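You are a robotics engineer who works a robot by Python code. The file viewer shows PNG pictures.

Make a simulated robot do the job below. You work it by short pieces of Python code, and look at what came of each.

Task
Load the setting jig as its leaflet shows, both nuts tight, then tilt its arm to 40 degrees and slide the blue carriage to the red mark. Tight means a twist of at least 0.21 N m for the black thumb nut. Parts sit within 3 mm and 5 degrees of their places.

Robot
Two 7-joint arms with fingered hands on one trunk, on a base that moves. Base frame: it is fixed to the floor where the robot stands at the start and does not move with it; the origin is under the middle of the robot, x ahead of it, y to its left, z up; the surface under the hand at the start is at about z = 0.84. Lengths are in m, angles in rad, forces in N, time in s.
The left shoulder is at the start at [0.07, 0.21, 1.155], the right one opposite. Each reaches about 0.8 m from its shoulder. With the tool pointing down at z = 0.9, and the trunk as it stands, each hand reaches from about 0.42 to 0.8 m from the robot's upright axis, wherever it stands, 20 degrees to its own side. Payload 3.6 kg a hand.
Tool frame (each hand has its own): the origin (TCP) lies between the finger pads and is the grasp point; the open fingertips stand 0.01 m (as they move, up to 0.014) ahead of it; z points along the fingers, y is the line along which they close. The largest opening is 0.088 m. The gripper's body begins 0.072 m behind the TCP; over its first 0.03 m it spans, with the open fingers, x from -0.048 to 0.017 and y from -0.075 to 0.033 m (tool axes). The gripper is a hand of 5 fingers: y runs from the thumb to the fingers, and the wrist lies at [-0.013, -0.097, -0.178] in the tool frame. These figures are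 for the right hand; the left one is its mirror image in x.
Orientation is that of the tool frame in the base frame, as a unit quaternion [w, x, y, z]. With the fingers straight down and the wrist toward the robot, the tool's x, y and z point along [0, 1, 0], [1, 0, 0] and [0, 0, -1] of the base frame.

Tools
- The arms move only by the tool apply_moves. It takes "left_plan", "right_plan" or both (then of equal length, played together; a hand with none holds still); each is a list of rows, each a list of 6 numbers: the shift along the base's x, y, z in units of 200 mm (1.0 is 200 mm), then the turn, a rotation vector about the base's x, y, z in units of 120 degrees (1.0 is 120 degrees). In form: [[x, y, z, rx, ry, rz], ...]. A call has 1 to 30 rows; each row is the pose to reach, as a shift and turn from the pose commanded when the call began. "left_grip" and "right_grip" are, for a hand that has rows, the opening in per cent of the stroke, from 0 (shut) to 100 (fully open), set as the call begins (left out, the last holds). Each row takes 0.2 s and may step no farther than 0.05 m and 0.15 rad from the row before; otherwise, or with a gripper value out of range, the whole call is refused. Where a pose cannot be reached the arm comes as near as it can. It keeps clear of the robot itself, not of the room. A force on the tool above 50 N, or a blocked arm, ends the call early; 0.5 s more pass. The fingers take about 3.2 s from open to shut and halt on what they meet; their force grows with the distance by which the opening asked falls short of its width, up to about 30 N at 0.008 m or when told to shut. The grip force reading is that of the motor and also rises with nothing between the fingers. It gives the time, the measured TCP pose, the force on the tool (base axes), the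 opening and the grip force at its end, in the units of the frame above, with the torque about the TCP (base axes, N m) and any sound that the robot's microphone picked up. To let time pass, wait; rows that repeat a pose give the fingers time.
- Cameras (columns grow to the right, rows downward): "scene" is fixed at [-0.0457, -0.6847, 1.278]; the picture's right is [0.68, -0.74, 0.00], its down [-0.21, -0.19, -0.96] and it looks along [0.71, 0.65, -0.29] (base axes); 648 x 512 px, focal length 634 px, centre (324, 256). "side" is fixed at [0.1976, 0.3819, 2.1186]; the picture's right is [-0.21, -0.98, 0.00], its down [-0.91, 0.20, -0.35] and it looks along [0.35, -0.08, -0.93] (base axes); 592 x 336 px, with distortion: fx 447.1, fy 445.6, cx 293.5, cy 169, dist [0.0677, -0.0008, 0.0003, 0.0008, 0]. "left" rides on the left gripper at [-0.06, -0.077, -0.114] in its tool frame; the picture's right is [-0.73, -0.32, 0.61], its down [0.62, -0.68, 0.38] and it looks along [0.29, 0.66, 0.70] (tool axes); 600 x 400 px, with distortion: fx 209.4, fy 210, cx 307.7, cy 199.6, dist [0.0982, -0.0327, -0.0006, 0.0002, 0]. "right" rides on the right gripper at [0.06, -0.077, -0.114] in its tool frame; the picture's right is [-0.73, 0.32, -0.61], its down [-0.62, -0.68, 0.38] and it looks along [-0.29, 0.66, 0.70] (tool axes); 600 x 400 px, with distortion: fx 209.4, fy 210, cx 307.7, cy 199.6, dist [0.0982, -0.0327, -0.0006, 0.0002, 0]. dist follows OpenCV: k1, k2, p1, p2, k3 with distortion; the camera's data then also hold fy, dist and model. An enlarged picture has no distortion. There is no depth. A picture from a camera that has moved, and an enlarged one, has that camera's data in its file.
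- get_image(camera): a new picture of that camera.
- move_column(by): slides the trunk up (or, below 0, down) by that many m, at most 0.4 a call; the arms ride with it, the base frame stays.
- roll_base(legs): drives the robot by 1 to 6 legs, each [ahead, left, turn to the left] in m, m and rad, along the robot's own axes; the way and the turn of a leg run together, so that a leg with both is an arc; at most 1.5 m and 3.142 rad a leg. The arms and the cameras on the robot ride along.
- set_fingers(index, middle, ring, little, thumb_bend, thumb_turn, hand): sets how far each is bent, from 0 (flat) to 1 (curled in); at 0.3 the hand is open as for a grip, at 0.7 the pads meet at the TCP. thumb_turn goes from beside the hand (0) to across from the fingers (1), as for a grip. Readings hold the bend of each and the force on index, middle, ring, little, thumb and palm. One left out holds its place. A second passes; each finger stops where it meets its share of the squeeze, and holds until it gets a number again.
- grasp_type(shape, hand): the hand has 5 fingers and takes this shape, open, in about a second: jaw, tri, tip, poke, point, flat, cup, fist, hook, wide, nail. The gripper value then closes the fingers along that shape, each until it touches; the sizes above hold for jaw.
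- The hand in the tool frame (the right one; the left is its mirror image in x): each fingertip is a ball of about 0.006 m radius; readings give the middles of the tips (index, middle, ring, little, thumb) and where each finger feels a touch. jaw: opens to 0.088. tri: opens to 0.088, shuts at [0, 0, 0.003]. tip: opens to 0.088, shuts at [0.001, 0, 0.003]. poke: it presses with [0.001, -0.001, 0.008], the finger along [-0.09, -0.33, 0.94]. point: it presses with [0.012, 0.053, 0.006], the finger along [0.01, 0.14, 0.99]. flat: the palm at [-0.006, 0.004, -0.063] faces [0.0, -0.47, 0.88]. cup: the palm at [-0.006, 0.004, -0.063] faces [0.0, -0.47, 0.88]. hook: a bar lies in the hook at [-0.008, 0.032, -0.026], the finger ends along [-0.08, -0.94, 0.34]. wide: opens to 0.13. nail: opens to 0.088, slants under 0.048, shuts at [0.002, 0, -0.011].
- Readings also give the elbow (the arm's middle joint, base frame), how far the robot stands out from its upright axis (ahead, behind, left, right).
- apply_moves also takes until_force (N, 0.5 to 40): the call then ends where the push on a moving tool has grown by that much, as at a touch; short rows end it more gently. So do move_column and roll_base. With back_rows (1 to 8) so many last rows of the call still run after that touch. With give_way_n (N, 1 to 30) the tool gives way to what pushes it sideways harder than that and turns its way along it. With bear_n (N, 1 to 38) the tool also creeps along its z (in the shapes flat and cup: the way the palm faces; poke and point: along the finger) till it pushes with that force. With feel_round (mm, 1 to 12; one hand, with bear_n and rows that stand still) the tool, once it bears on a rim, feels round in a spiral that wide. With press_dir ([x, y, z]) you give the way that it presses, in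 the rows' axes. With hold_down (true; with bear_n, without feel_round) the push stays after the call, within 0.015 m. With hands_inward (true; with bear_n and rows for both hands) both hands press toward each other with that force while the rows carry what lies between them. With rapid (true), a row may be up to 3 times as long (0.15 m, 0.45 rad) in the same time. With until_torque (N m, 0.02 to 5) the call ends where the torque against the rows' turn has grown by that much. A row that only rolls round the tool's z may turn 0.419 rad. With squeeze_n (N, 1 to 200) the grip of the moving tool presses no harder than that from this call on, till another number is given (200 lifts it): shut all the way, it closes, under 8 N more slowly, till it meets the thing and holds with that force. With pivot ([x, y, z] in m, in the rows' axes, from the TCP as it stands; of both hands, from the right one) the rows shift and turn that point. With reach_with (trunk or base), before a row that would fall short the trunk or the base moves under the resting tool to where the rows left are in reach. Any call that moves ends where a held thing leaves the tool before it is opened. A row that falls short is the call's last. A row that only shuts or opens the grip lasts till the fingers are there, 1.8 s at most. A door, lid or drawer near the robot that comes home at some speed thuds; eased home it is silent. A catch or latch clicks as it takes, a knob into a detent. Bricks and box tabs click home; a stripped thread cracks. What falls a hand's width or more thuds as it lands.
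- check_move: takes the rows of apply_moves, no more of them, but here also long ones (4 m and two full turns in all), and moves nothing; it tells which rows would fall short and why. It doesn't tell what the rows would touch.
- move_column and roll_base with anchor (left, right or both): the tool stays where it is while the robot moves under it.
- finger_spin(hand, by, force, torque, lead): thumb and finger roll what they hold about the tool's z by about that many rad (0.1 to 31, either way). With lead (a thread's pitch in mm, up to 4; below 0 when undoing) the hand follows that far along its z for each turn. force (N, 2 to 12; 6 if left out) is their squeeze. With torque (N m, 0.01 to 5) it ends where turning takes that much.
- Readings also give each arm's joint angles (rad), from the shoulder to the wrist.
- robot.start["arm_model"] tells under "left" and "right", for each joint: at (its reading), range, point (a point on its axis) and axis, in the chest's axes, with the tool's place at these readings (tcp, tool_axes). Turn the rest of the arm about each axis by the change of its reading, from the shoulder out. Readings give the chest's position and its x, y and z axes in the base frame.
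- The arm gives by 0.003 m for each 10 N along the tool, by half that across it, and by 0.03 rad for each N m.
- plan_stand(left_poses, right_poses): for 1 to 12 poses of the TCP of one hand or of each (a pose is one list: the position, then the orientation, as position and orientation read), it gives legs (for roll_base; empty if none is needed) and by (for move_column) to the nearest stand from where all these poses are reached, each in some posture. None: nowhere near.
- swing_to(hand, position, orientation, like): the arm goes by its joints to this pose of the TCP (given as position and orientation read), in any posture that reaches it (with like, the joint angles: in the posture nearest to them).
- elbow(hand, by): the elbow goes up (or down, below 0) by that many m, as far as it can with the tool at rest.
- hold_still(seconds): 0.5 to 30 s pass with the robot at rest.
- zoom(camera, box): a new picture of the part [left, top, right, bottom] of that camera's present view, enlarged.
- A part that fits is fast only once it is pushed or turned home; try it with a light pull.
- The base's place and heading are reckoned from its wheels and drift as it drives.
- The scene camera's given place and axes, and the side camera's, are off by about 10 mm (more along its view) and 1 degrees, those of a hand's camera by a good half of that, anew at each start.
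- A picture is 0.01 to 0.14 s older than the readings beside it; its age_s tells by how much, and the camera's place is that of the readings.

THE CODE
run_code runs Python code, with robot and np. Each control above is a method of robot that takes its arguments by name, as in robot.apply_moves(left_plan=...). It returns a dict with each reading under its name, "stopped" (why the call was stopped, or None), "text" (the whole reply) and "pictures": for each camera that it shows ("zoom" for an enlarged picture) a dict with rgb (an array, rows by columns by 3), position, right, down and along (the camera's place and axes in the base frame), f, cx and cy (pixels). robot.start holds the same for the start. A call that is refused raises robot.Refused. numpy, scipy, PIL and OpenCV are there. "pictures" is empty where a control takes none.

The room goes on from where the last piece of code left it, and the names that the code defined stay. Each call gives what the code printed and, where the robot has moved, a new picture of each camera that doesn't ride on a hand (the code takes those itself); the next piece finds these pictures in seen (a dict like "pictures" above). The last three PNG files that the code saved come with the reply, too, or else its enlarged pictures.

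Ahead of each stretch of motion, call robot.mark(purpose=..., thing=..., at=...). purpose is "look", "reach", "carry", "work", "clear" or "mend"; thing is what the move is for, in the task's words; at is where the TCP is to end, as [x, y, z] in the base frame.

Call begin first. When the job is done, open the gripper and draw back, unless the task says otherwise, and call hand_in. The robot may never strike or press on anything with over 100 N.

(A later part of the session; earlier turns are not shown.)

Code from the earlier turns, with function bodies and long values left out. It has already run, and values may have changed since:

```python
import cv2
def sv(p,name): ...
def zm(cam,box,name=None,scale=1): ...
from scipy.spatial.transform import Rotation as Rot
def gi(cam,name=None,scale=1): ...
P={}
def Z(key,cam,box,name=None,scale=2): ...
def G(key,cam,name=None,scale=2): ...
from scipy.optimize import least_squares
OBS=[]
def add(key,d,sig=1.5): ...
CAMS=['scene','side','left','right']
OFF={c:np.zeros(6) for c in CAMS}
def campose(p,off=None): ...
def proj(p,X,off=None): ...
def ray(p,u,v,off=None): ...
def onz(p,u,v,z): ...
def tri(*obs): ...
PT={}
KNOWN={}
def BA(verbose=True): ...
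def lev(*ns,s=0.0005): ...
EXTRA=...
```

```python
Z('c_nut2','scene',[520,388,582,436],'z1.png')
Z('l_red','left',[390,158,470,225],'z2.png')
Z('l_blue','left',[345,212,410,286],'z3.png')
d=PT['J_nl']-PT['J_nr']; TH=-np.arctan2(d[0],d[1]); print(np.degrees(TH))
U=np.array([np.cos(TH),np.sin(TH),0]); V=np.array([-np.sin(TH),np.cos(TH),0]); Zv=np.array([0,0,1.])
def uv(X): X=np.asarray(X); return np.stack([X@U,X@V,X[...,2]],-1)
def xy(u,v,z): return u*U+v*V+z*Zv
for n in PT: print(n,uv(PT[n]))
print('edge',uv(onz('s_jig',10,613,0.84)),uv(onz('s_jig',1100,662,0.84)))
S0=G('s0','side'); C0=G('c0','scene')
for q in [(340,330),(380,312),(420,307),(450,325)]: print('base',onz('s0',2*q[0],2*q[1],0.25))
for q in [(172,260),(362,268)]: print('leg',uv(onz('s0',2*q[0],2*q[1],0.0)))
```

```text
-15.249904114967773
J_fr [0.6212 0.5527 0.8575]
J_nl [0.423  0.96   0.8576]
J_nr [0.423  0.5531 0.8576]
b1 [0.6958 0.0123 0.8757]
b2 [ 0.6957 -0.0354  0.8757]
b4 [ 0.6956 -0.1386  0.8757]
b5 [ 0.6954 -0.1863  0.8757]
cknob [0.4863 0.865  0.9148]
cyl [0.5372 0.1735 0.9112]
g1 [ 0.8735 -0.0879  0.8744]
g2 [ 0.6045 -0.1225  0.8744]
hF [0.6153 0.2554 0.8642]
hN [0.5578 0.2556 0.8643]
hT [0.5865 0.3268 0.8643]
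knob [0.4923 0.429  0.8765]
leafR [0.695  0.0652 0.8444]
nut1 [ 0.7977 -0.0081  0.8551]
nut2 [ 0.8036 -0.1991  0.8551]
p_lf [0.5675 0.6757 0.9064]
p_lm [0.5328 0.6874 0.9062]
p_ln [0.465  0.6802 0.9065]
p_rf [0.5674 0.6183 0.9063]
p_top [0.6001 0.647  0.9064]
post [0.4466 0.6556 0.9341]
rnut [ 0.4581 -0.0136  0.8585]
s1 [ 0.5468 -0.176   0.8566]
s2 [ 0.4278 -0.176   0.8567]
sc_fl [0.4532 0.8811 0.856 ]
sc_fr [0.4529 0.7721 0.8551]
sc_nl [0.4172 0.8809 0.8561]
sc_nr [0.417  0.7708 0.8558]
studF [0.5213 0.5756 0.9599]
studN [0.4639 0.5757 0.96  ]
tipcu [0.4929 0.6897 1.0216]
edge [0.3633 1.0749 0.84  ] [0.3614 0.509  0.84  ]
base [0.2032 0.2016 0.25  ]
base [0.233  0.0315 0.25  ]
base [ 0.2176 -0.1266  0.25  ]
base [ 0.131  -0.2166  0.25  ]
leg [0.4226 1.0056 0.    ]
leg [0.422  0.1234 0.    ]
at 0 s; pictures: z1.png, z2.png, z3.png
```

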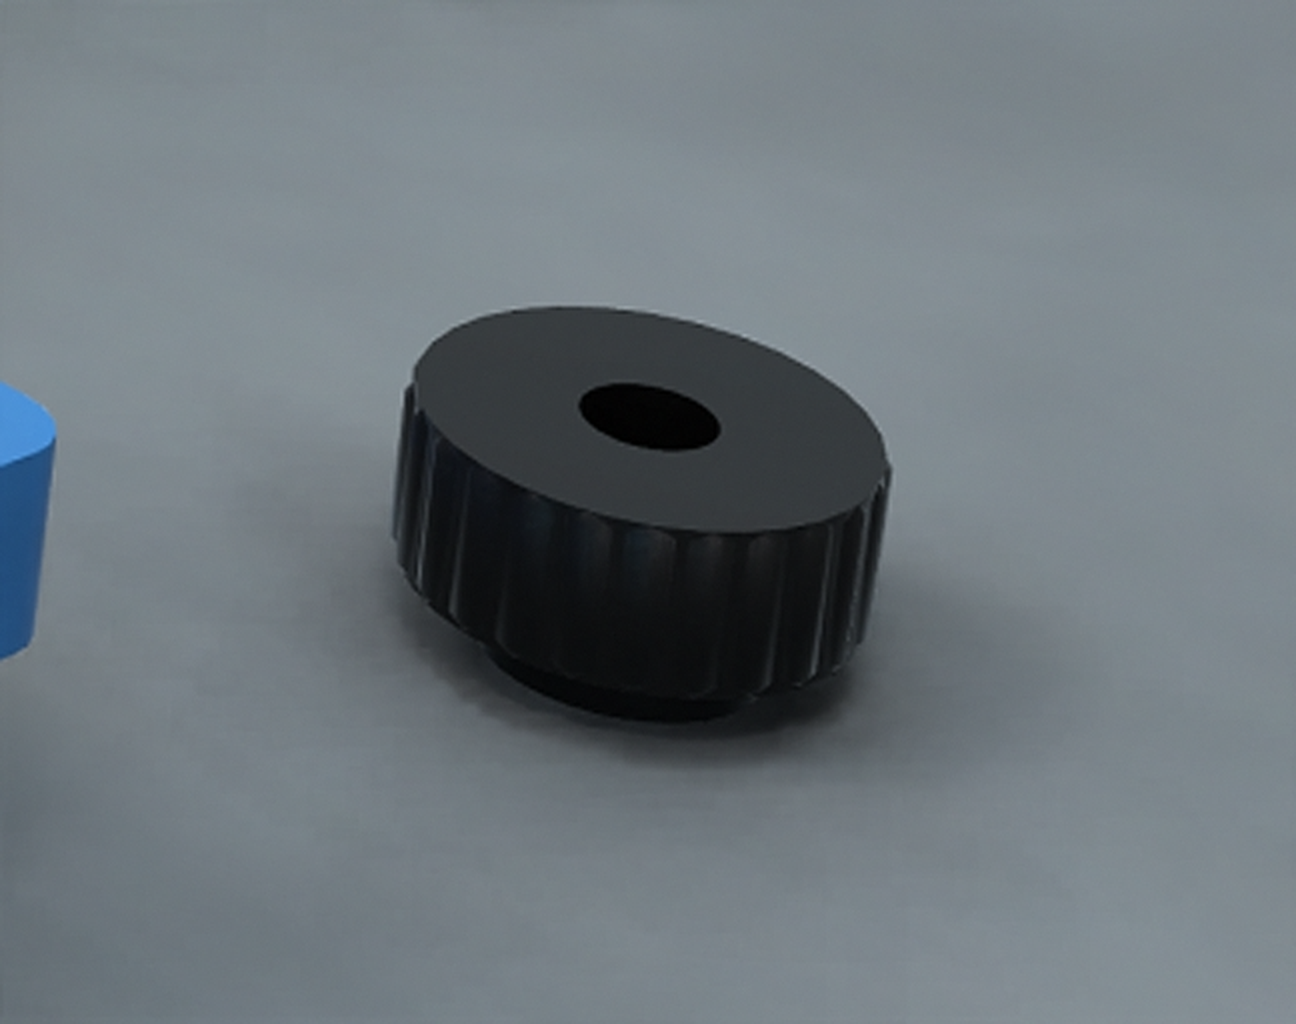

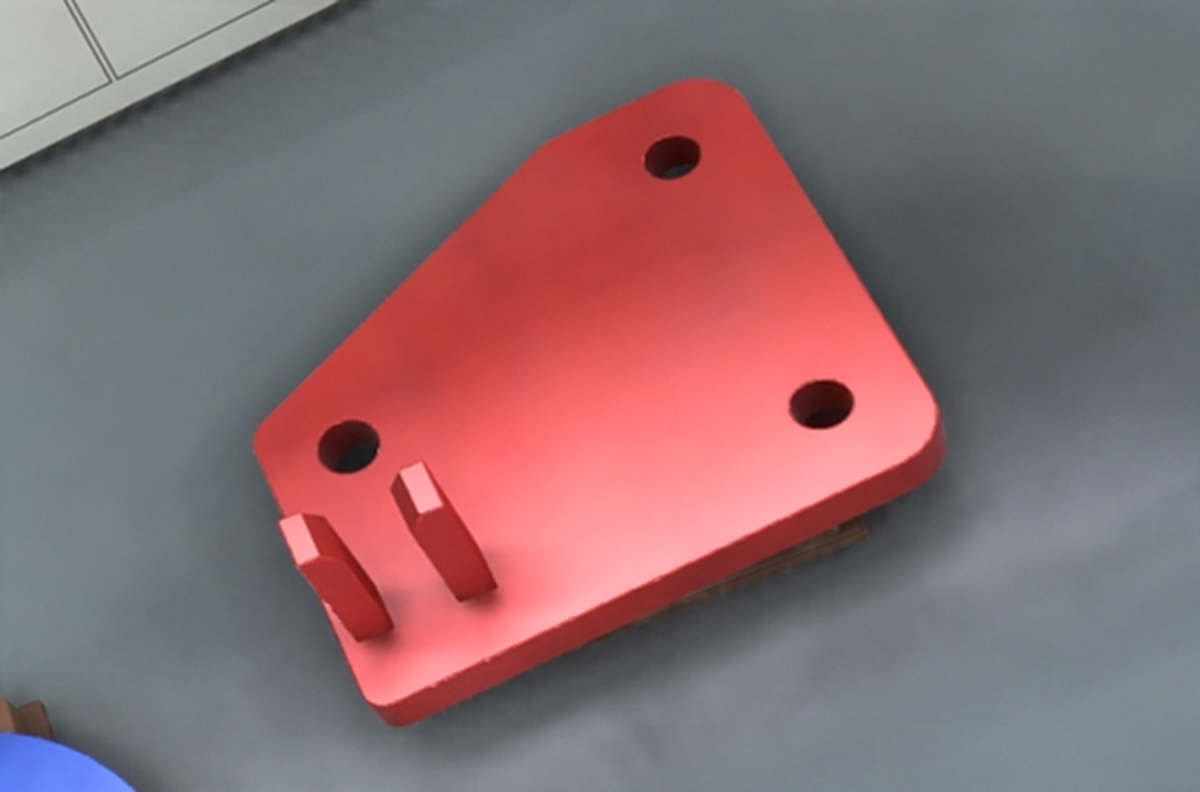

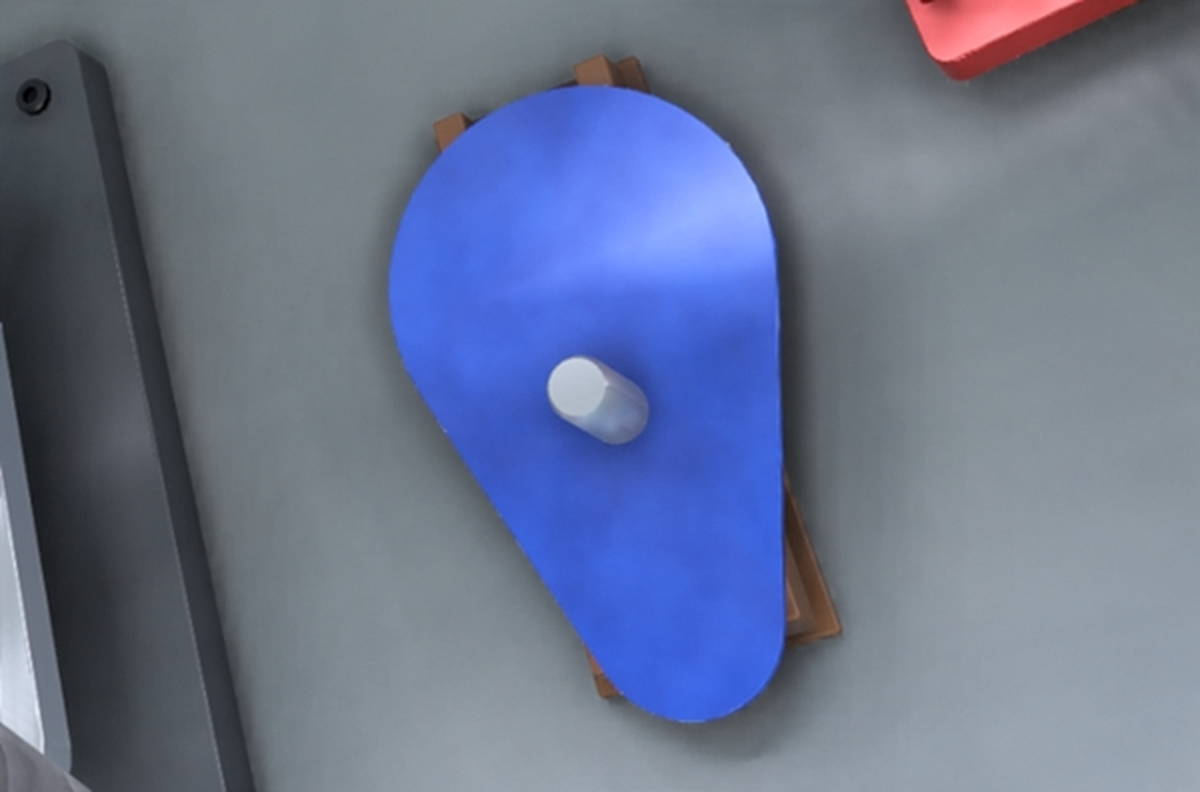

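```python
def onvert(k,u,v,X):
    # point on pixel ray nearest to the vertical through X
    c,d=ray(k,u,v); t=((X[:2]-c[:2])@d[:2])/(d[:2]@d[:2]); return c+d*t
def onplane(k,u,v,n,X):
    c,d=ray(k,u,v); return c+d*((X-c)@n)/(d@n)
def wid(k,a,b,X): return np.linalg.norm(onvert(k,*a,X)-onvert(k,*b,X))
print('knob d',wid('c_tab',(705,900),(789,900),PT['knob']),'base z',onvert('c_tab',749,962,PT['knob']))
print('stud d',wid('c_tab',(591,260),(636,260),PT['studF']),'shoulder',onvert('c_tab',618,312,PT['studF']),'base',onvert('c_tab',628,491,PT['studF']),wid('c_tab',(575,400),(671,400),PT['studF']))
print('pin d',wid('c_tab',(763,395),(804,395),PT['p_rf']),onvert('c_tab',784,404,PT['p_rf']),onvert('c_tab',784,384,PT['p_rf']))
print('nut d',wid('c_nut2',(405,390),(891,470),PT['nut2']),'hole',wid('c_nut2',(580,405),(721,430),PT['nut2']))
c=campose(P['c_nut2'])[0]; dd=(c-PT['nut2'])*[1,1,0]; dd/=np.linalg.norm(dd)
print('nut top',onvert('c_nut2',650,416,PT['nut2']),'knurl bottom',onvert('c_nut2',620,690,PT['nut2']+dd*.013),'collar bottom',onvert('c_nut2',620,717,PT['nut2']+dd*.009))
for q in [(253,440),(540,147),(680,82),(745,100),(935,400),(900,462),(390,707),(365,695),(672,157),(821,404),(349,446),(318,448),(380,444),(789,405),(853,402),(360,640),(392,629),(460,601),(496,587)]:
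    print(q,uv(onz('l_red',*q,PT['hF'][2])))
fk1=tri(('l_red',298,537),('c_parts',704,213)); fk2=tri(('l_red',422,487),('c_parts',743,238)); print('fork',uv(fk1),uv(fk2))
X=onz('l_red',380,706,PT['hF'][2]); print('red thick',onvert('c_parts',639,377,X),onvert('c_parts',640,424,X))
zb=onvert('c_tab',749,962,PT['knob'])[2]
im=cv2.resize(P['l_blue']['rgb'].astype(np.uint8),None,fx=2,fy=2,interpolation=cv2.INTER_CUBIC).astype(int)
m=((im[...,2]-im[...,0])>60).astype(np.uint8)
cs,_=cv2.findContours(m,cv2.RETR_EXTERNAL,cv2.CHAIN_APPROX_NONE); cc=max(cs,key=len)[:,0,:]+0.5
B=np.array([uv(onz('l_blue',a,b,zb)) for a,b in cc])[:,:2]
print(B.min(0),B.max(0),uv(PT['knob']))
th=tri(('l_parts',972,455),('c_parts',534,666),('r_parts',418,631)); print('tube hole',uv(th))
te=tri(('l_parts',768,458),('c_parts',425,318),('r_parts',279,460)); print('tube end',uv(te))
print('bend',uv(onvert('c_parts',518,490,th)),wid('c_parts',(503,600),(554,600),th))
pins={n:uv(onz('s_tab',*q,0.9064))[:2] for n,q in dict(top=(548,89),lf=(462,167),rf=(616,173),lm=(420,254),ln=(419,432),rm=(639,263),rn=(602,439)).items()}
print(pins)
import matplotlib; matplotlib.use('Agg'); import matplotlib.pyplot as plt
```

```text
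knob d 0.014291770337398637 base z [0.5875 0.2846 0.8544]
stud d 0.008330327228240801 shoulder [0.6543 0.4182 0.9341] base [0.6541 0.4183 0.8983] 0.017882024950813345
pin d 0.008045430828309075 [0.7098 0.4475 0.8986] [0.71   0.4473 0.9028]
nut d 0.02958501116872315 hole 0.008592952377373213
nut top [ 0.7229 -0.4035  0.8547] knurl bottom [ 0.7108 -0.4082  0.842 ] collar bottom [ 0.7147 -0.407   0.8379]
(253, 440) [0.5965 0.3423 0.8642]
(540, 147) [0.6298 0.2736 0.8642]
(680, 82) [0.6297 0.2481 0.8642]
(745, 100) [0.6201 0.2408 0.8642]
(935, 400) [0.5508 0.241  0.8642]
(900, 462) [0.5427 0.2502 0.8642]
(390, 707) [0.5343 0.3393 0.8642]
(365, 695) [0.5382 0.3424 0.8642]
(672, 157) [0.6155 0.2556 0.8642]
(821, 404) [0.558  0.2557 0.8642]
(349, 446) [0.5868 0.3269 0.8642]
(318, 448) [0.5891 0.3321 0.8642]
(380, 444) [0.5846 0.3218 0.8642]
(789, 405) [0.5601 0.2599 0.8642]
(853, 402) [0.5561 0.2514 0.8642]
(360, 640) [0.5487 0.3393 0.8642]
(392, 629) [0.5484 0.3335 0.8642]
(460, 601) [0.5486 0.321  0.8642]
(496, 587) [0.5486 0.3146 0.8642]
fork [0.5528 0.3377 0.9033] [0.5529 0.3161 0.9033]
red thick [0.6064 0.1878 0.8639] [0.6062 0.1879 0.852 ]
[0.4285 0.3853] [0.5679 0.4731] [0.4923 0.429  0.8765]
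tube hole [0.4471 0.1811 0.8716]
tube end [0.4474 0.234  0.9291]
bend [0.4464 0.1813 0.9104] 0.010023705344721448
{'top': array([0.5999, 0.6471]), 'lf': array([0.5674, 0.6757]), 'rf': array([0.5674, 0.6188]), 'lm': array([0.5327, 0.6874]), 'ln': array([0.4648, 0.6802]), 'rm': array([0.5325, 0.6072]), 'rn': array([0.4649, 0.6145])}
Traceback (most recent call last):
  File "code14", line 29, in <module>
    import matplotlib; matplotlib.use('Agg'); import matplotlib.pyplot as plt
    ^^^^^^^^^^^^^^^^^
ModuleNotFoundError: No module named 'matplotlib'
at 0 s; pictures: none, as the robot has not moved
```

```python
AM=robot.start['arm_model']
def rotm(ax,a):
    K=np.array([[0,-ax[2],ax[1]],[ax[2],0,-ax[0]],[-ax[1],ax[0],0]]); return np.eye(3)+np.sin(a)*K+(1-np.cos(a))*K@K
AMn={h:{k:np.array(v,float) for k,v in AM[h].items()} for h in AM}
for h in AMn: AMn[h]['axis']/=np.linalg.norm(AMn[h]['axis'],axis=1)[:,None]
def fk(h,q):
    m=AMn[h]; Rm=np.eye(3); t=np.zeros(3); pts=[]; axs=[]
    for i in range(7):
        p=m['point'][i]; a=m['axis'][i]
        pts.append(Rm@p+t); axs.append(Rm@a)
        Ri=rotm(a,q[i]-m['at'][i]); t=t+Rm@(p-Ri@p); Rm=Rm@Ri
    return Rm@m['tcp']+t, Rm@m['tool_axes'].T, np.array(pts), np.array(axs)
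def ik(h,p,Rt,q0,it=60,center=0.15):
    m=AMn[h]; lo,hi=m['range'][:,0],m['range'][:,1]; q=np.array(q0,float)
    for k in range(it):
        x,Rm,pts,axs=fk(h,q)
        e=np.r_[p-x,0.3*Rot.from_matrix(Rt@Rm.T).as_rotvec()]
        J=np.vstack([np.cross(axs,x-pts).T,0.3*axs.T])
        Ji=J.T@np.linalg.inv(J@J.T+1e-4*np.eye(6))
        g=(np.exp(-(q-lo)/0.25)-np.exp(-(hi-q)/0.25))*center*(k<it-8)*3
        dq=Ji@e+(np.eye(7)-Ji@J)@g
        n=np.abs(dq).max(); 
        if n>0.4: dq*=0.4/n
        q=np.clip(q+dq,lo,hi)
    return q,np.linalg.norm(e),min((q-lo).min(),(hi-q).min())
R0m=np.array([[0,1,0],[1,0,0],[0,0,-1.]])
def Rz(a): return rotm(Zv,a)
def ori(psi,tx=0,ty=0): return Rz(TH+np.radians(psi))@R0m@Rot.from_rotvec(np.radians([tx,ty,0])).as_matrix()
def quat(Rm): q=Rot.from_matrix(Rm).as_quat(); return [q[3],q[0],q[1],q[2]]
def qmat(q): return Rot.from_quat([q[1],q[2],q[3],q[0]]).as_matrix()
def tochest(stand,p,Rm):
    su,sv_,hd,z=stand; Rc=Rz(TH+np.radians(hd)); return Rc.T@(p-xy(su,sv_,z)),Rc.T@Rm
def yawrange(h,stand,p):
    out={}
    for sg in(1,-1):
        q=AMn[h]['at']
        for a in range(0,200,15):
            q,e,mg=ik(h,*tochest(stand,p,ori(sg*a)),q,it=40)
            if e<1e-3: out[sg*a]=round(mg,2)
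    return ' '.join(f'{k}:{out[k]}' for k in sorted(out))
T=dict(blue=xy(.492,.429,.868),blueJ=xy(.5315,.647,.912),red=xy(.58,.288,.86),studN=xy(.464,.576,.96),tube=xy(.447,.185,.91),tubeJ=xy(.49,.647,1.0),nut1=xy(.798,-.008,.85),nut2=xy(.804,-.199,.85))
st=(0,0,15.25,1.154)
for h in('left','right'):
    for n in T: print(h,n,yawrange(h,st,T[n]))
def pose(p,Rm): return list(map(float,p))+list(map(float,quat(Rm)))
r=robot.plan_stand(right_poses=[pose(T['nut1'],ori(0)),pose(T['nut2'],ori(-10)),pose(T['studN'],ori(60)),pose(xy(.521,.576,.96),ori(60))]); print(r['text'])
r=robot.plan_stand(left_poses=[pose(T['nut1'],ori(0)),pose(T['nut2'],ori(-10)),pose(T['studN'],ori(30)),pose(xy(.521,.576,.96),ori(30))]); print(r['text'])
r=robot.plan_stand(left_poses=[pose(T['blue'],ori(-90)),pose(T['blueJ'],ori(90))]); print(r['text'])
```

```text
left blue 0:0.04 15:0.04 30:0.02
left blueJ 
left red 
left studN -15:0.06 0:0.18 15:0.26 30:0.27 45:0.25 60:0.22 75:0.14 90:0.06
left tube 
left tubeJ 15:0.05 30:0.13 45:0.14 60:0.12 75:0.07
left nut1 
left nut2 
right blue 
right blueJ 
right red 
right studN 
right tube 
right tubeJ 
right nut1 
right nut2 
legs: [[0.15, 0.075, 0.0], [0.0, 0.0, 0.524]]
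by: 0.0
legs: [[0.15, -0.15, 0.0], [0.0, 0.0, -0.524]]
by: -0.1
legs: [[0.15, 0.075, 0.0]]
by: 0.0
at 0 s; pictures: scene, side
```

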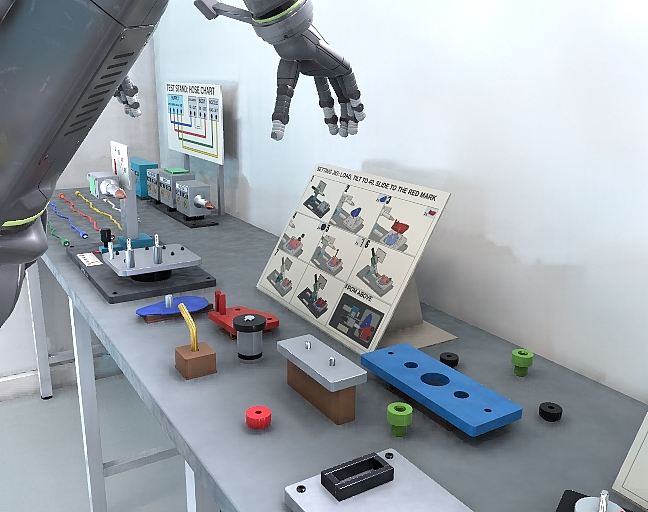

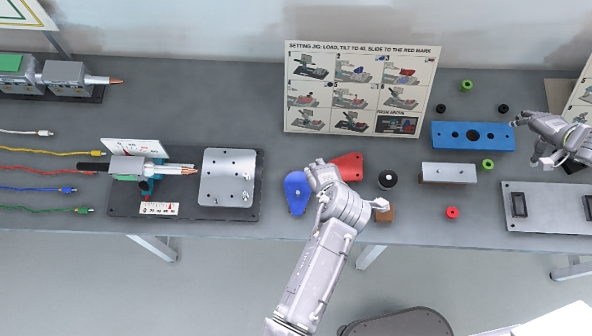

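```python
def wrap(a): return (a+np.pi)%(2*np.pi)-np.pi
ZM={}
for h in AMn:
    x,Rm,pts,axs=fk(h,np.zeros(7)); ZM[h]=(x,Rm,pts,axs)
    print(h,x,pts,axs,sep='\n')
```

```text
left
[ 0.0397  0.1976 -0.7981]
[[ 0.0677  0.1421  0.0003]
 [ 0.0677  0.21    0.0003]
 [ 0.0679  0.21   -0.0918]
 [ 0.0975  0.2101 -0.3064]
 [ 0.0685  0.2102 -0.3996]
 [ 0.0689  0.2101 -0.5977]
 [ 0.069   0.2102 -0.6527]]
[[ 0.     -1.     -0.0003]
 [ 1.     -0.0001  0.0021]
 [-0.002  -0.0003  1.    ]
 [-0.0002 -1.     -0.0003]
 [-0.002  -0.0003  1.    ]
 [-0.0001 -1.     -0.0003]
 [-0.0021 -0.0002  1.    ]]
right
[ 0.0397 -0.1977 -0.7981]
[[ 0.0677 -0.1427  0.0002]
 [ 0.0677 -0.2106  0.0002]
 [ 0.0679 -0.2106 -0.0918]
 [ 0.0975 -0.2105 -0.3065]
 [ 0.0685 -0.2105 -0.3997]
 [ 0.0689 -0.2104 -0.5977]
 [ 0.069  -0.2104 -0.6527]]
[[ 0.     -1.     -0.0003]
 [-1.     -0.     -0.002 ]
 [ 0.0019  0.0003 -1.    ]
 [ 0.0002 -1.     -0.0003]
 [ 0.002   0.0003 -1.    ]
 [ 0.0002 -1.     -0.0003]
 [ 0.002   0.0004 -1.    ]]
at 0 s; pictures: none, as the robot has not moved
```

```python
import warnings; warnings.filterwarnings('ignore')
PHI=np.radians(np.arange(0,360,4))
def ikall(h,p,Rt):
    s=1 if h=='left' else -1
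    x0,Rt0,pts,axs=ZM[h]; S=pts[1]; E=pts[3]; W0=pts[5]
    Rtot=Rt@Rt0.T; W=p+Rtot@(W0-x0); d=np.linalg.norm(W-S)
    q4s=np.linspace(0.2,2.6,121)
    if not hasattr(ikall,h): setattr(ikall,h,np.array([np.linalg.norm(E+rotm(axs[3],a)@(W0-E)-S) for a in q4s]))
    ds=getattr(ikall,h)
    if d>ds[0] or d<ds[-1]: return np.zeros((0,7)),np.zeros(0),np.zeros((0,3))
    q4=np.interp(-d,-ds,q4s); R4=rotm(axs[3],q4); w0=(E+R4@(W0-E)-S)/d; w=(W-S)/d
    ax=np.cross(w0,w); Ra=Rot.from_rotvec(ax/np.linalg.norm(ax)*np.arccos(np.clip(w0@w,-1,1)))
    Rs=Rot.from_rotvec(PHI[:,None]*w)*Ra
    e=Rs.as_euler('YXZ'); el=Rs.apply(E-S)+S
    Rw=(Rs*Rot.from_matrix(R4)).inv()*Rot.from_matrix(Rtot); f=Rw.as_euler('ZYZ')
    Q=[]
    for a in(e,np.c_[e[:,0]+np.pi,np.pi-e[:,1],e[:,2]+np.pi]):
        for b in(f,np.c_[f[:,0]+np.pi,-f[:,1],f[:,2]+np.pi]):
            Q.append(wrap(np.c_[-a[:,0],s*a[:,1],s*a[:,2],np.full(len(a),q4),s*b[:,0],-b[:,1],s*b[:,2]]))
    Q=np.vstack(Q); el=np.vstack([el]*4); rg=AMn[h]['range']
    mg=np.minimum(Q-rg[:,0],rg[:,1]-Q).min(1)
    ok=(mg>0)&((s*el[:,1]>0.17)|(el[:,0]>0.24))
    return Q[ok],mg[ok],el[ok]
def best(h,stand,p,Rm,zmin=1.0):
    Q,mg,el=ikall(h,*tochest(stand,p,Rm)); k=el[:,2]+stand[3]>zmin
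    if not k.any(): return None,-1,None
    i=np.argmax(np.where(k,mg,-1)); return Q[i],mg[i],el[i]
def yawrange(h,stand,p,th=0.15):
    ok=[a for a in range(-180,181,10) if best(h,stand,p,ori(a))[1]>th]
    if not ok: return '-'
    seg=np.split(np.array(ok),np.where(np.diff(ok)>10)[0]+1); return ' '.join(f'{s_[0]}..{s_[-1]}' for s_ in seg)
T['cknob']=xy(.486,.865,.9); T['handle']=xy(.493,.97,1.02)
for st in [(0,0,15.25,1.154),(0.1,0.1,0,1.154),(0.1,0.15,30,1.154),(0.1,0.25,0,1.154),(0.1,0.25,20,1.154),(0.05,0.4,0,1.154),(0.05,0.6,0,1.154),(0.1,0.25,20,1.25)]:
    print(st)
    for h in('left','right'): print('  ',h,{n:yawrange(h,st,T[n]) for n in T})
```

```text
(0, 0, 15.25, 1.154)
   left {'blue': '-70..80', 'blueJ': '20..80', 'red': '-70..70', 'studN': '-40..120', 'tube': '-130..70', 'tubeJ': '-10..100', 'nut1': '-', 'nut2': '-', 'cknob': '-', 'handle': '-'}
   right {'blue': '-', 'blueJ': '-', 'red': '20..70', 'studN': '-', 'tube': '-20..150', 'tubeJ': '-', 'nut1': '-', 'nut2': '-10..0', 'cknob': '-', 'handle': '-'}
(0.1, 0.1, 0, 1.154)
   left {'blue': '-140..0 60..60', 'blueJ': '-60..150', 'red': '-140..30', 'studN': '-90..170', 'tube': '-180..-80 50..100 170..180', 'tubeJ': '-60..160', 'nut1': '-', 'nut2': '-', 'cknob': '10..120', 'handle': '-'}
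   right {'blue': '-', 'blueJ': '-', 'red': '10..120', 'studN': '-', 'tube': '-180..-180 0..180', 'tubeJ': '-', 'nut1': '-50..50', 'nut2': '-60..30', 'cknob': '-', 'handle': '-'}
(0.1, 0.15, 30, 1.154)
   left {'blue': '-120..80', 'blueJ': '-60..90', 'red': '-100..40', 'studN': '-80..70', 'tube': '-140..10', 'tubeJ': '-60..80', 'nut1': '-', 'nut2': '-', 'cknob': '20..100', 'handle': '-'}
   right {'blue': '-10..170', 'blueJ': '-', 'red': '-10..170', 'studN': '40..130', 'tube': '-180..-130 -60..-50 130..180', 'tubeJ': '-', 'nut1': '-100..90', 'nut2': '-110..60', 'cknob': '-', 'handle': '-'}
(0.1, 0.25, 0, 1.154)
   left {'blue': '-160..-40', 'blueJ': '-110..90 150..160', 'red': '-150..50', 'studN': '-130..-40', 'tube': '-180..10 180..180', 'tubeJ': '-100..20 60..80 160..160', 'nut1': '-', 'nut2': '-', 'cknob': '-50..160', 'handle': '-10..130'}
   right {'blue': '20..150', 'blueJ': '-', 'red': '-40..140', 'studN': '-', 'tube': '-180..-160 -110..-40 80..180', 'tubeJ': '-', 'nut1': '-70..40', 'nut2': '-40..-10', 'cknob': '-', 'handle': '-'}
(0.1, 0.25, 20, 1.154)
   left {'blue': '-140..80', 'blueJ': '-90..70', 'red': '-120..30', 'studN': '-110..40', 'tube': '-140..-10', 'tubeJ': '-80..50', 'nut1': '-', 'nut2': '-', 'cknob': '-40..140', 'handle': '0..110'}
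   right {'blue': '-180..-180 -20..180', 'blueJ': '60..90', 'red': '-10..170', 'studN': '30..150', 'tube': '-180..-170 130..180', 'tubeJ': '60..100', 'nut1': '-100..70', 'nut2': '-90..20', 'cknob': '-', 'handle': '-'}
(0.05, 0.4, 0, 1.154)
   left {'blue': '-160..60', 'blueJ': '-120..30', 'red': '-120..20', 'studN': '-140..-40', 'tube': '-130..-30', 'tubeJ': '-120..-10 30..30', 'nut1': '-', 'nut2': '-', 'cknob': '-90..160', 'handle': '-50..140'}
   right {'blue': '-40..160', 'blueJ': '40..90', 'red': '-50..130', 'studN': '10..140', 'tube': '40..140', 'tubeJ': '40..100', 'nut1': '-', 'nut2': '-', 'cknob': '-', 'handle': '-'}
(0.05, 0.6, 0, 1.154)
   left {'blue': '-140..-10', 'blueJ': '-140..50', 'red': '-', 'studN': '-160..50', 'tube': '-', 'tubeJ': '-140..60', 'nut1': '-', 'nut2': '-', 'cknob': '-120..40', 'handle': '-90..70'}
   right {'blue': '-20..150', 'blueJ': '-40..140', 'red': '-50..100', 'studN': '-70..160', 'tube': '-170..-150 -100..110', 'tubeJ': '-40..140', 'nut1': '-', 'nut2': '-', 'cknob': '50..90', 'handle': '-'}
(0.1, 0.25, 20, 1.25)
   left {'blue': '-150..40', 'blueJ': '-90..70', 'red': '-110..30', 'studN': '-120..40', 'tube': '-140..-20', 'tubeJ': '-100..60', 'nut1': '-', 'nut2': '-', 'cknob': '-40..140', 'handle': '0..110'}
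   right {'blue': '-180..-180 -10..180', 'blueJ': '-', 'red': '0..170', 'studN': '30..150', 'tube': '-180..-140 100..180', 'tubeJ': '60..100', 'nut1': '-90..60', 'nut2': '-70..0', 'cknob': '-', 'handle': '-'}
at 0 s; pictures: none, as the robot has not moved
```

```python
Z('s_base','side',[300,220,506,336],'z1.png')
Z('c_hand','scene',[180,0,380,150],'z2.png')
Z('c_legs','scene',[0,200,395,512],'z3.png')
```

```text
at 0 s; pictures: z1.png, z2.png, z3.png
```

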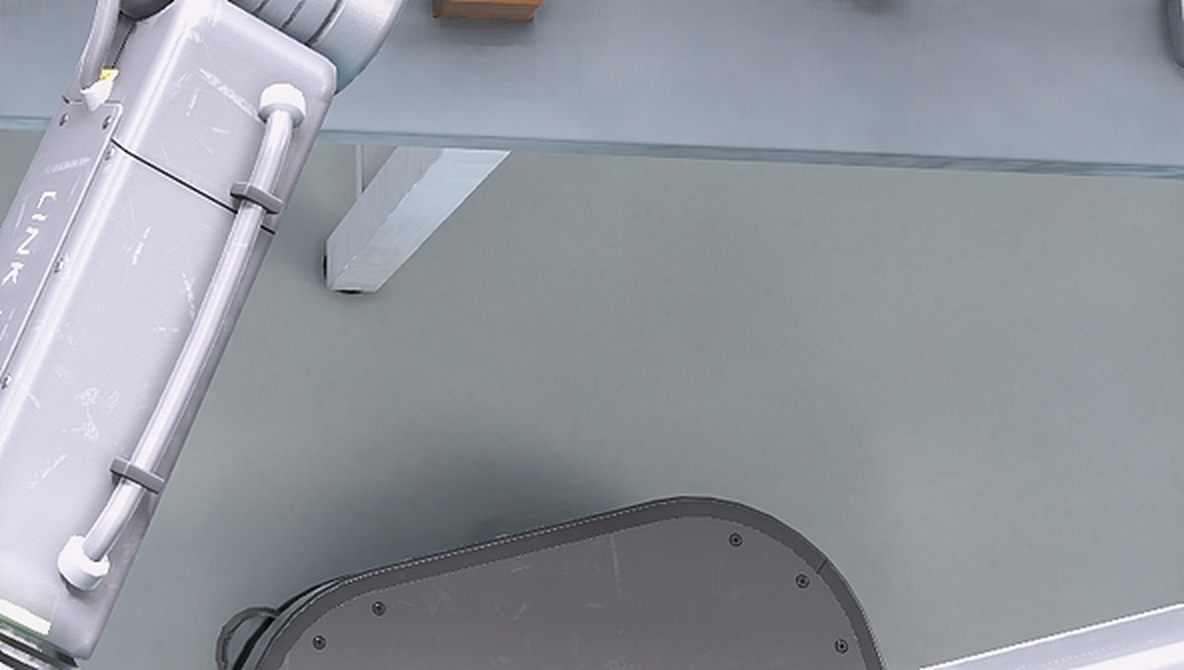

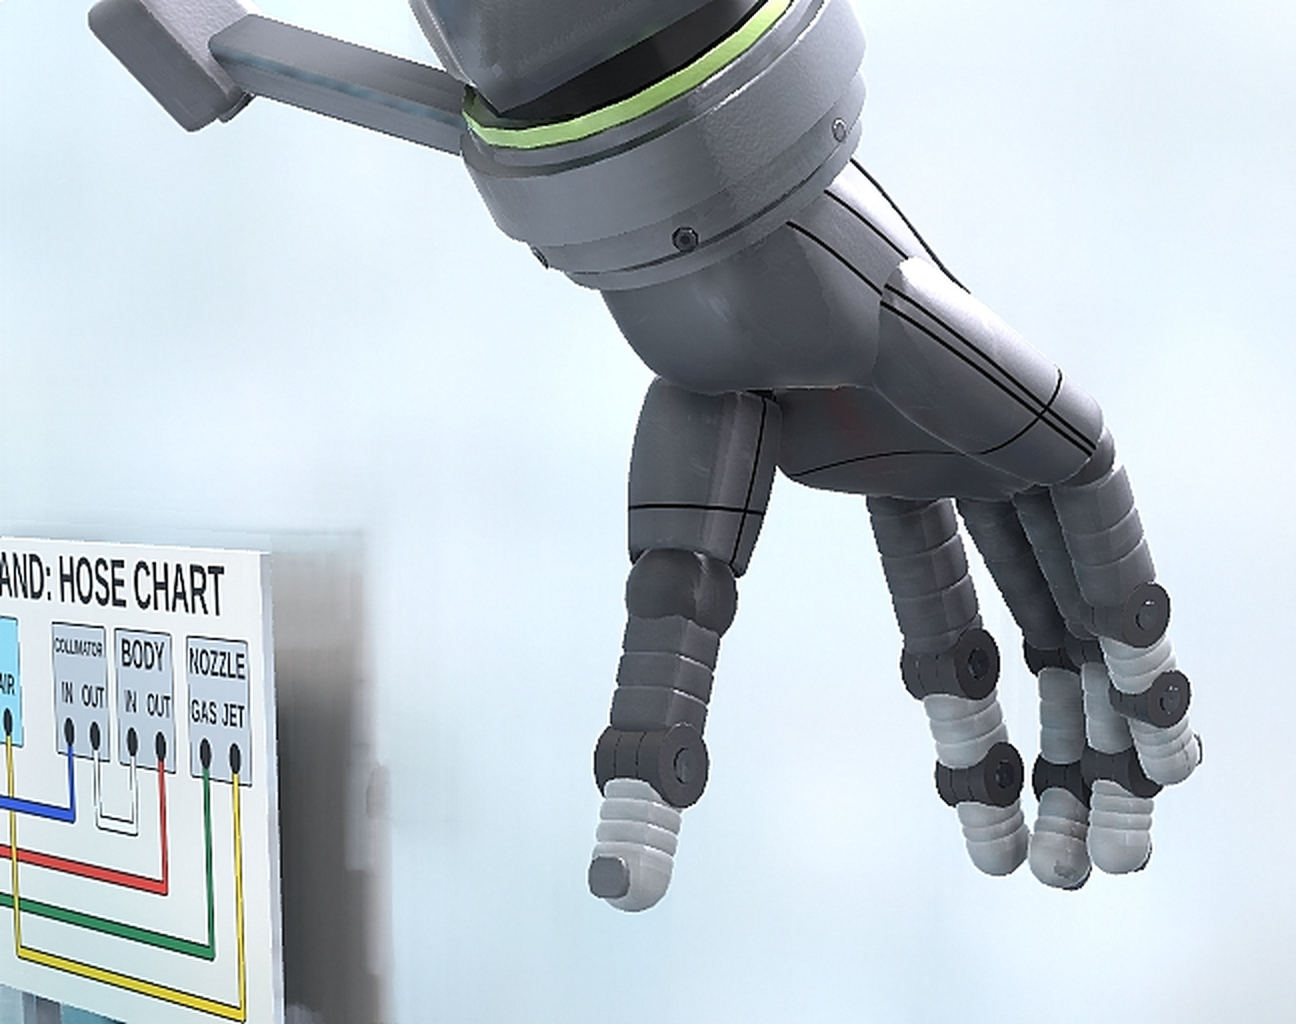

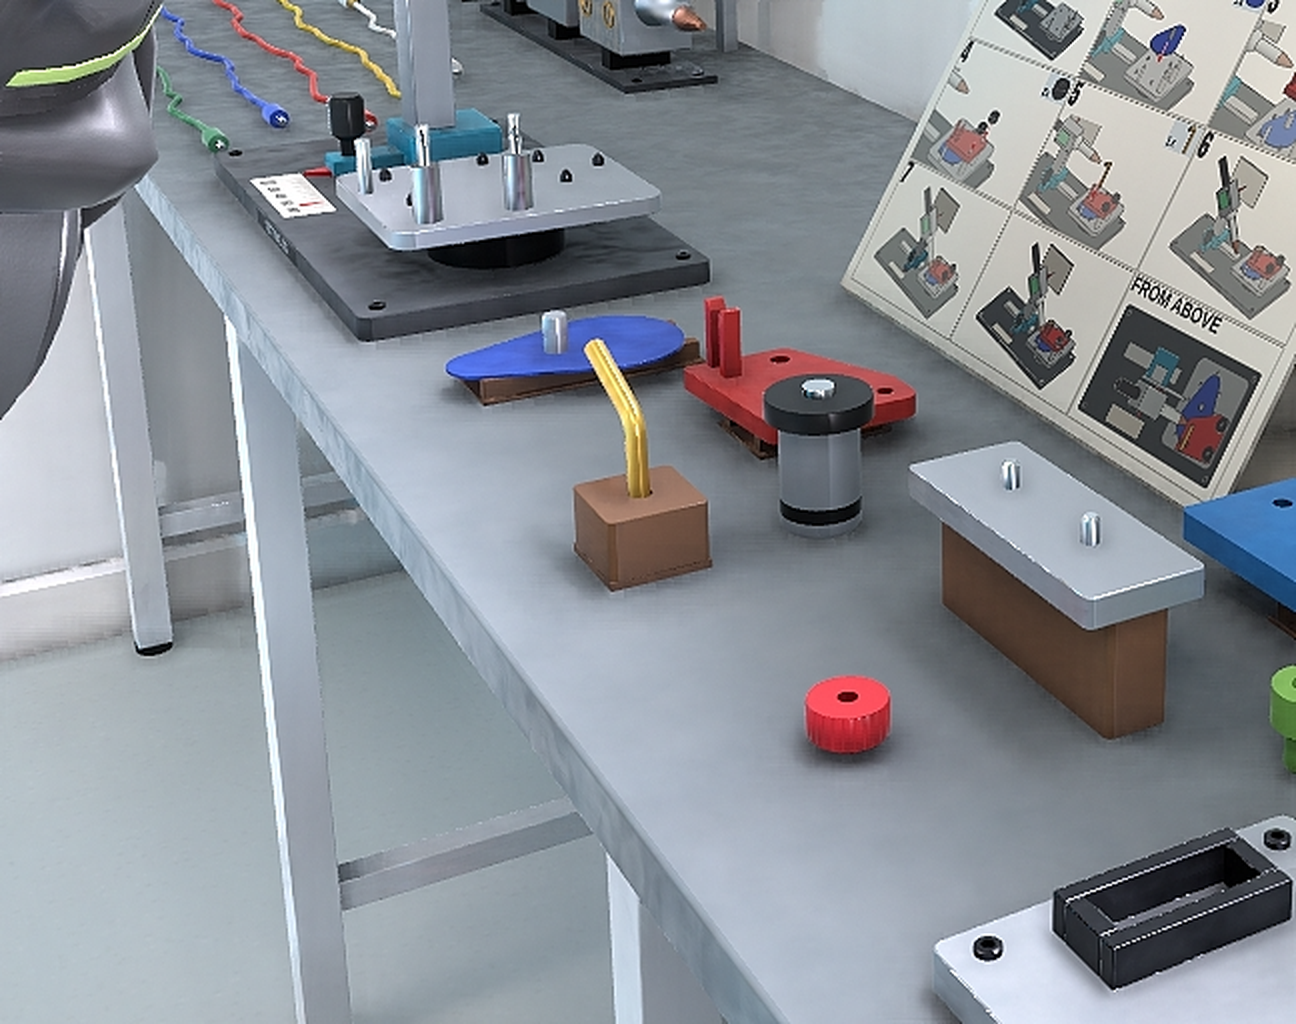

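```python
for q in [(340,578),(520,535),(680,497),(760,510),(830,560),(880,665),(230,620)]: print(onz('s_base',*q,0.2),onz('s_base',*q,0.25))
print(uv(onz('s_base',328,290,0.015)),uv(onz('s_base',375,292,0.015)))
ST=robot.start
def tips(r,h): return np.array(r[h+'_position'])+np.array(r[h+'_fingertips'])@qmat(r[h+'_orientation']).T
tp=tips(ST,'right'); print(proj('c_hand',tp))
Z('s_rhand','side',[500,105,592,180],'z1.png'); print(proj('s_rhand',tp))
from functools import lru_cache
def mgn(h,st,n,a,zmin=1.02): return best(h,st,T[n],ori(a),zmin)[1]
T['studF']=xy(.521,.576,.96); T['redJ']=xy(.487,.608,.94)
res=[]
for su in(0.06,0.09,0.12):
  for sv_ in(0.22,0.26,0.3,0.34):
    for hd in(10,15.25,20,30):
      for z in (1.08,1.154):
        st=(su,sv_,hd,z)
        m=[mgn('left',st,'blue',-125),mgn('left',st,'blueJ',55),mgn('left',st,'red',15),mgn('left',st,'redJ',15),mgn('right',st,'nut1',15),mgn('right',st,'nut2',-25),mgn('right',st,'studF',75),mgn('right',st,'studN',80),mgn('right',st,'red',15),mgn('right',st,'blue',160)]
        res.append((min(m[:8]),st,np.round(m,2)))
for r_ in sorted(res,key=lambda a:-a[0])[:20]: print(r_)
```

```text
[0.2228 0.1157 0.2   ] [0.2222 0.1227 0.25  ]
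[ 0.2224 -0.0154  0.2   ] [ 0.2218 -0.005   0.25  ]
[ 0.2218 -0.1331  0.2   ] [ 0.2213 -0.1196  0.25  ]
[ 0.201  -0.1853  0.2   ] [ 0.201  -0.1704  0.25  ]
[ 0.1582 -0.222   0.2   ] [ 0.1593 -0.2062  0.25  ]
[ 0.0851 -0.2324  0.2   ] [ 0.0882 -0.2162  0.25  ]
[0.2131 0.1977 0.2   ] [0.2127 0.2026 0.25  ]
[0.4109 0.1534 0.015 ] [0.411 0.116 0.015]
[[1001.9762  812.6058]
 [1058.5068  824.9024]
 [1123.6156  811.1211]
 [1168.2357  725.355 ]
 [ 630.3917  838.6105]]
[[432.5064 163.5342]
 [482.4132 154.2082]
 [543.3302 132.4749]
 [628.237  103.0896]
 [620.4882 528.3679]]
(np.float64(0.2518940409347843), (0.09, 0.22, 20, 1.154), array([0.27, 0.25, 0.33, 0.41, 0.78, 0.71, 0.37, 0.36, 0.29, 0.34]))
(np.float64(0.23536438729634807), (0.12, 0.22, 15.25, 1.08), array([0.26, 0.25, 0.35, 0.24, 0.64, 0.52, 0.24, 0.24, 0.3 , 0.32]))
(np.float64(0.2335093675998992), (0.06, 0.26, 20, 1.154), array([0.25, 0.24, 0.23, 0.43, 0.8 , 0.57, 0.51, 0.51, 0.32, 0.29]))
(np.float64(0.2224949825217793), (0.12, 0.22, 30, 1.154), array([0.25, 0.29, 0.22, 0.45, 0.81, 0.86, 0.59, 0.55, 0.17, 0.47]))
(np.float64(0.22244887374282274), (0.09, 0.22, 15.25, 1.08), array([0.23, 0.22, 0.37, 0.34, 0.66, 0.57, 0.24, 0.25, 0.34, 0.23]))
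(np.float64(0.22228365542479406), (0.06, 0.22, 15.25, 1.154), array([0.25, 0.23, 0.37, 0.45, 0.79, 0.66, 0.22, 0.25, 0.36, 0.18]))
(np.float64(0.22052564772506544), (0.09, 0.22, 15.25, 1.154), array([0.29, 0.22, 0.33, 0.34, 0.79, 0.68, 0.24, 0.25, 0.31, 0.28]))
(np.float64(0.20978064201709978), (0.06, 0.22, 20, 1.154), array([0.21, 0.26, 0.33, 0.48, 0.8 , 0.71, 0.36, 0.37, 0.35, 0.25]))
(np.float64(0.2091998793421408), (0.06, 0.26, 15.25, 1.154), array([0.29, 0.21, 0.3 , 0.39, 0.8 , 0.38, 0.38, 0.39, 0.36, 0.25]))
(np.float64(0.20762045316223476), (0.09, 0.26, 10, 1.08), array([0.3 , 0.21, 0.36, 0.21, 0.67, 0.62, 0.25, 0.26, 0.37, 0.22]))
(np.float64(0.20748932293095956), (0.09, 0.26, 20, 1.154), array([0.31, 0.21, 0.24, 0.34, 0.79, 0.76, 0.51, 0.49, 0.27, 0.36]))
(np.float64(0.202715395872604), (0.12, 0.22, 20, 1.154), array([0.32, 0.2 , 0.32, 0.3 , 0.76, 0.68, 0.37, 0.35, 0.24, 0.41]))
(np.float64(0.20243467190112652), (0.09, 0.26, 20, 1.08), array([0.26, 0.2 , 0.25, 0.34, 0.65, 0.63, 0.5 , 0.49, 0.27, 0.32]))
(np.float64(0.20092039073495438), (0.12, 0.22, 20, 1.08), array([0.26, 0.2 , 0.33, 0.3 , 0.63, 0.6 , 0.36, 0.34, 0.28, 0.36]))
(np.float64(0.199386722161083), (0.09, 0.22, 20, 1.08), array([0.2 , 0.2 , 0.34, 0.39, 0.65, 0.63, 0.36, 0.36, 0.31, 0.28]))
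(np.float64(0.19930275942999875), (0.12, 0.22, 15.25, 1.154), array([0.33, 0.2 , 0.32, 0.24, 0.77, 0.68, 0.25, 0.24, 0.28, 0.35]))
(np.float64(0.19808589944259536), (0.06, 0.26, 10, 1.08), array([0.25, 0.2 , 0.35, 0.31, 0.67, 0.36, 0.23, 0.26, 0.38, 0.12]))
(np.float64(0.19630776835822727), (0.12, 0.22, 30, 1.08), array([0.2 , 0.27, 0.23, 0.44, 0.79, 0.74, 0.57, 0.54, 0.13, 0.42]))
(np.float64(0.19416500447830787), (0.12, 0.26, 20, 1.154), array([0.36, 0.19, 0.23, 0.23, 0.78, 0.73, 0.49, 0.47, 0.23, 0.43]))
(np.float64(0.19308581246502277), (0.09, 0.26, 10, 1.154), array([0.36, 0.19, 0.31, 0.21, 0.79, 0.66, 0.26, 0.27, 0.35, 0.27]))
at 0 s; pictures: z1.png
```

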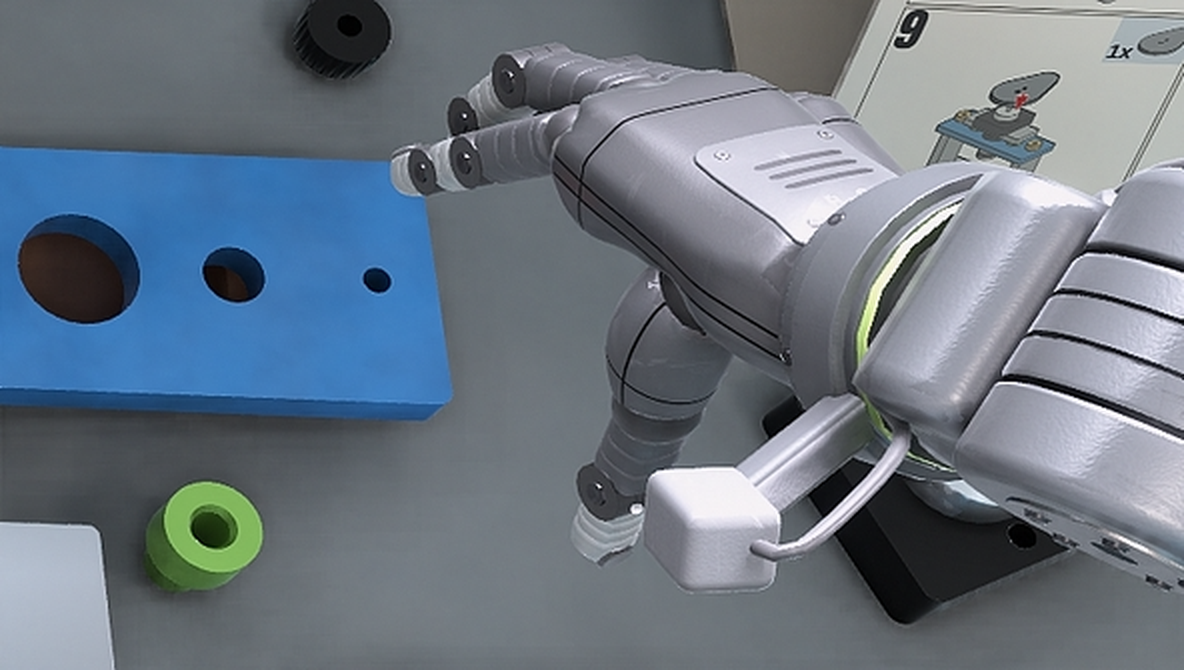

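```python
for n,x in zip(['ri0','rm0','rr0','rl0','rt0'],tp): KNOWN[n]=(x,0.0015)
add('c_hand',dict(rt0=(631,872),ri0=(995,843),rm0=(1058,857),rr0=(1119,841),rl0=(1168,755)),3)
add('s_rhand',dict(ri0=(414,172),rt0=(601,532)),4)
tl=tips(ST,'left')
Z('c_lhand','scene',[90,60,170,125],'z1.png'); print(proj('c_lhand',tl))
Z('s_lhand','side',[290,148,360,188],'z2.png'); print(proj('s_lhand',tl))
Z('l_hand','left',[230,160,410,350],'z3.png'); print(proj('l_hand',tl))
BA(False); print(OFF)
print(proj('c_lhand',tl));print(proj('s_lhand',tl));print(proj('l_hand',tl))
for n in ['knob','studF','nut1','hF']: print(n,uv(PT[n]))
```

```text
[[ 727.6707  784.6101]
 [ 663.8786  792.3499]
 [ 600.8233  751.7843]
 [ 495.5489  593.3686]
 [-218.3588  808.6699]]
[[ 582.9077  338.6892]
 [ 466.1863  356.4037]
 [ 362.6717  361.3341]
 [ 266.114   360.2457]
 [ 730.7826 1082.0965]]
[[501.3671 138.5764]
 [450.8559 183.8248]
 [391.2069 214.9802]
 [286.246  239.8813]
 [693.1518 703.5459]]
cost 19.24960874961802 264 141
{'scene': array([ 0.0009, -0.0069, -0.0116,  0.0098,  0.0062, -0.0115]), 'side': array([0.0002, 0.0014, 0.0098, 0.0044, 0.0011, 0.0077]), 'left': array([-0.0036, -0.0036,  0.0027,  0.0063,  0.    , -0.0054]), 'right': array([ 0.0029,  0.0029, -0.0098,  0.0021,  0.003 , -0.0085])}
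[[ 730.813   835.6769]
 [ 667.0614  842.8036]
 [ 604.074   801.8908]
 [ 499.0342  643.712 ]
 [-212.1308  863.0786]]
[[ 565.2227  347.1948]
 [ 449.0069  364.8695]
 [ 345.8682  369.8188]
 [ 249.475   368.798 ]
 [ 712.1759 1087.4812]]
[[508.8911 150.1499]
 [459.3948 193.8889]
 [401.1289 224.1531]
 [299.3859 248.7801]
 [696.7866 698.5572]]
knob [0.4919 0.4268 0.8819]
studF [0.5209 0.5733 0.9652]
nut1 [ 0.797  -0.01    0.8607]
hF [0.6147 0.2534 0.8697]
at 0 s; pictures: z1.png, z2.png, z3.png
```

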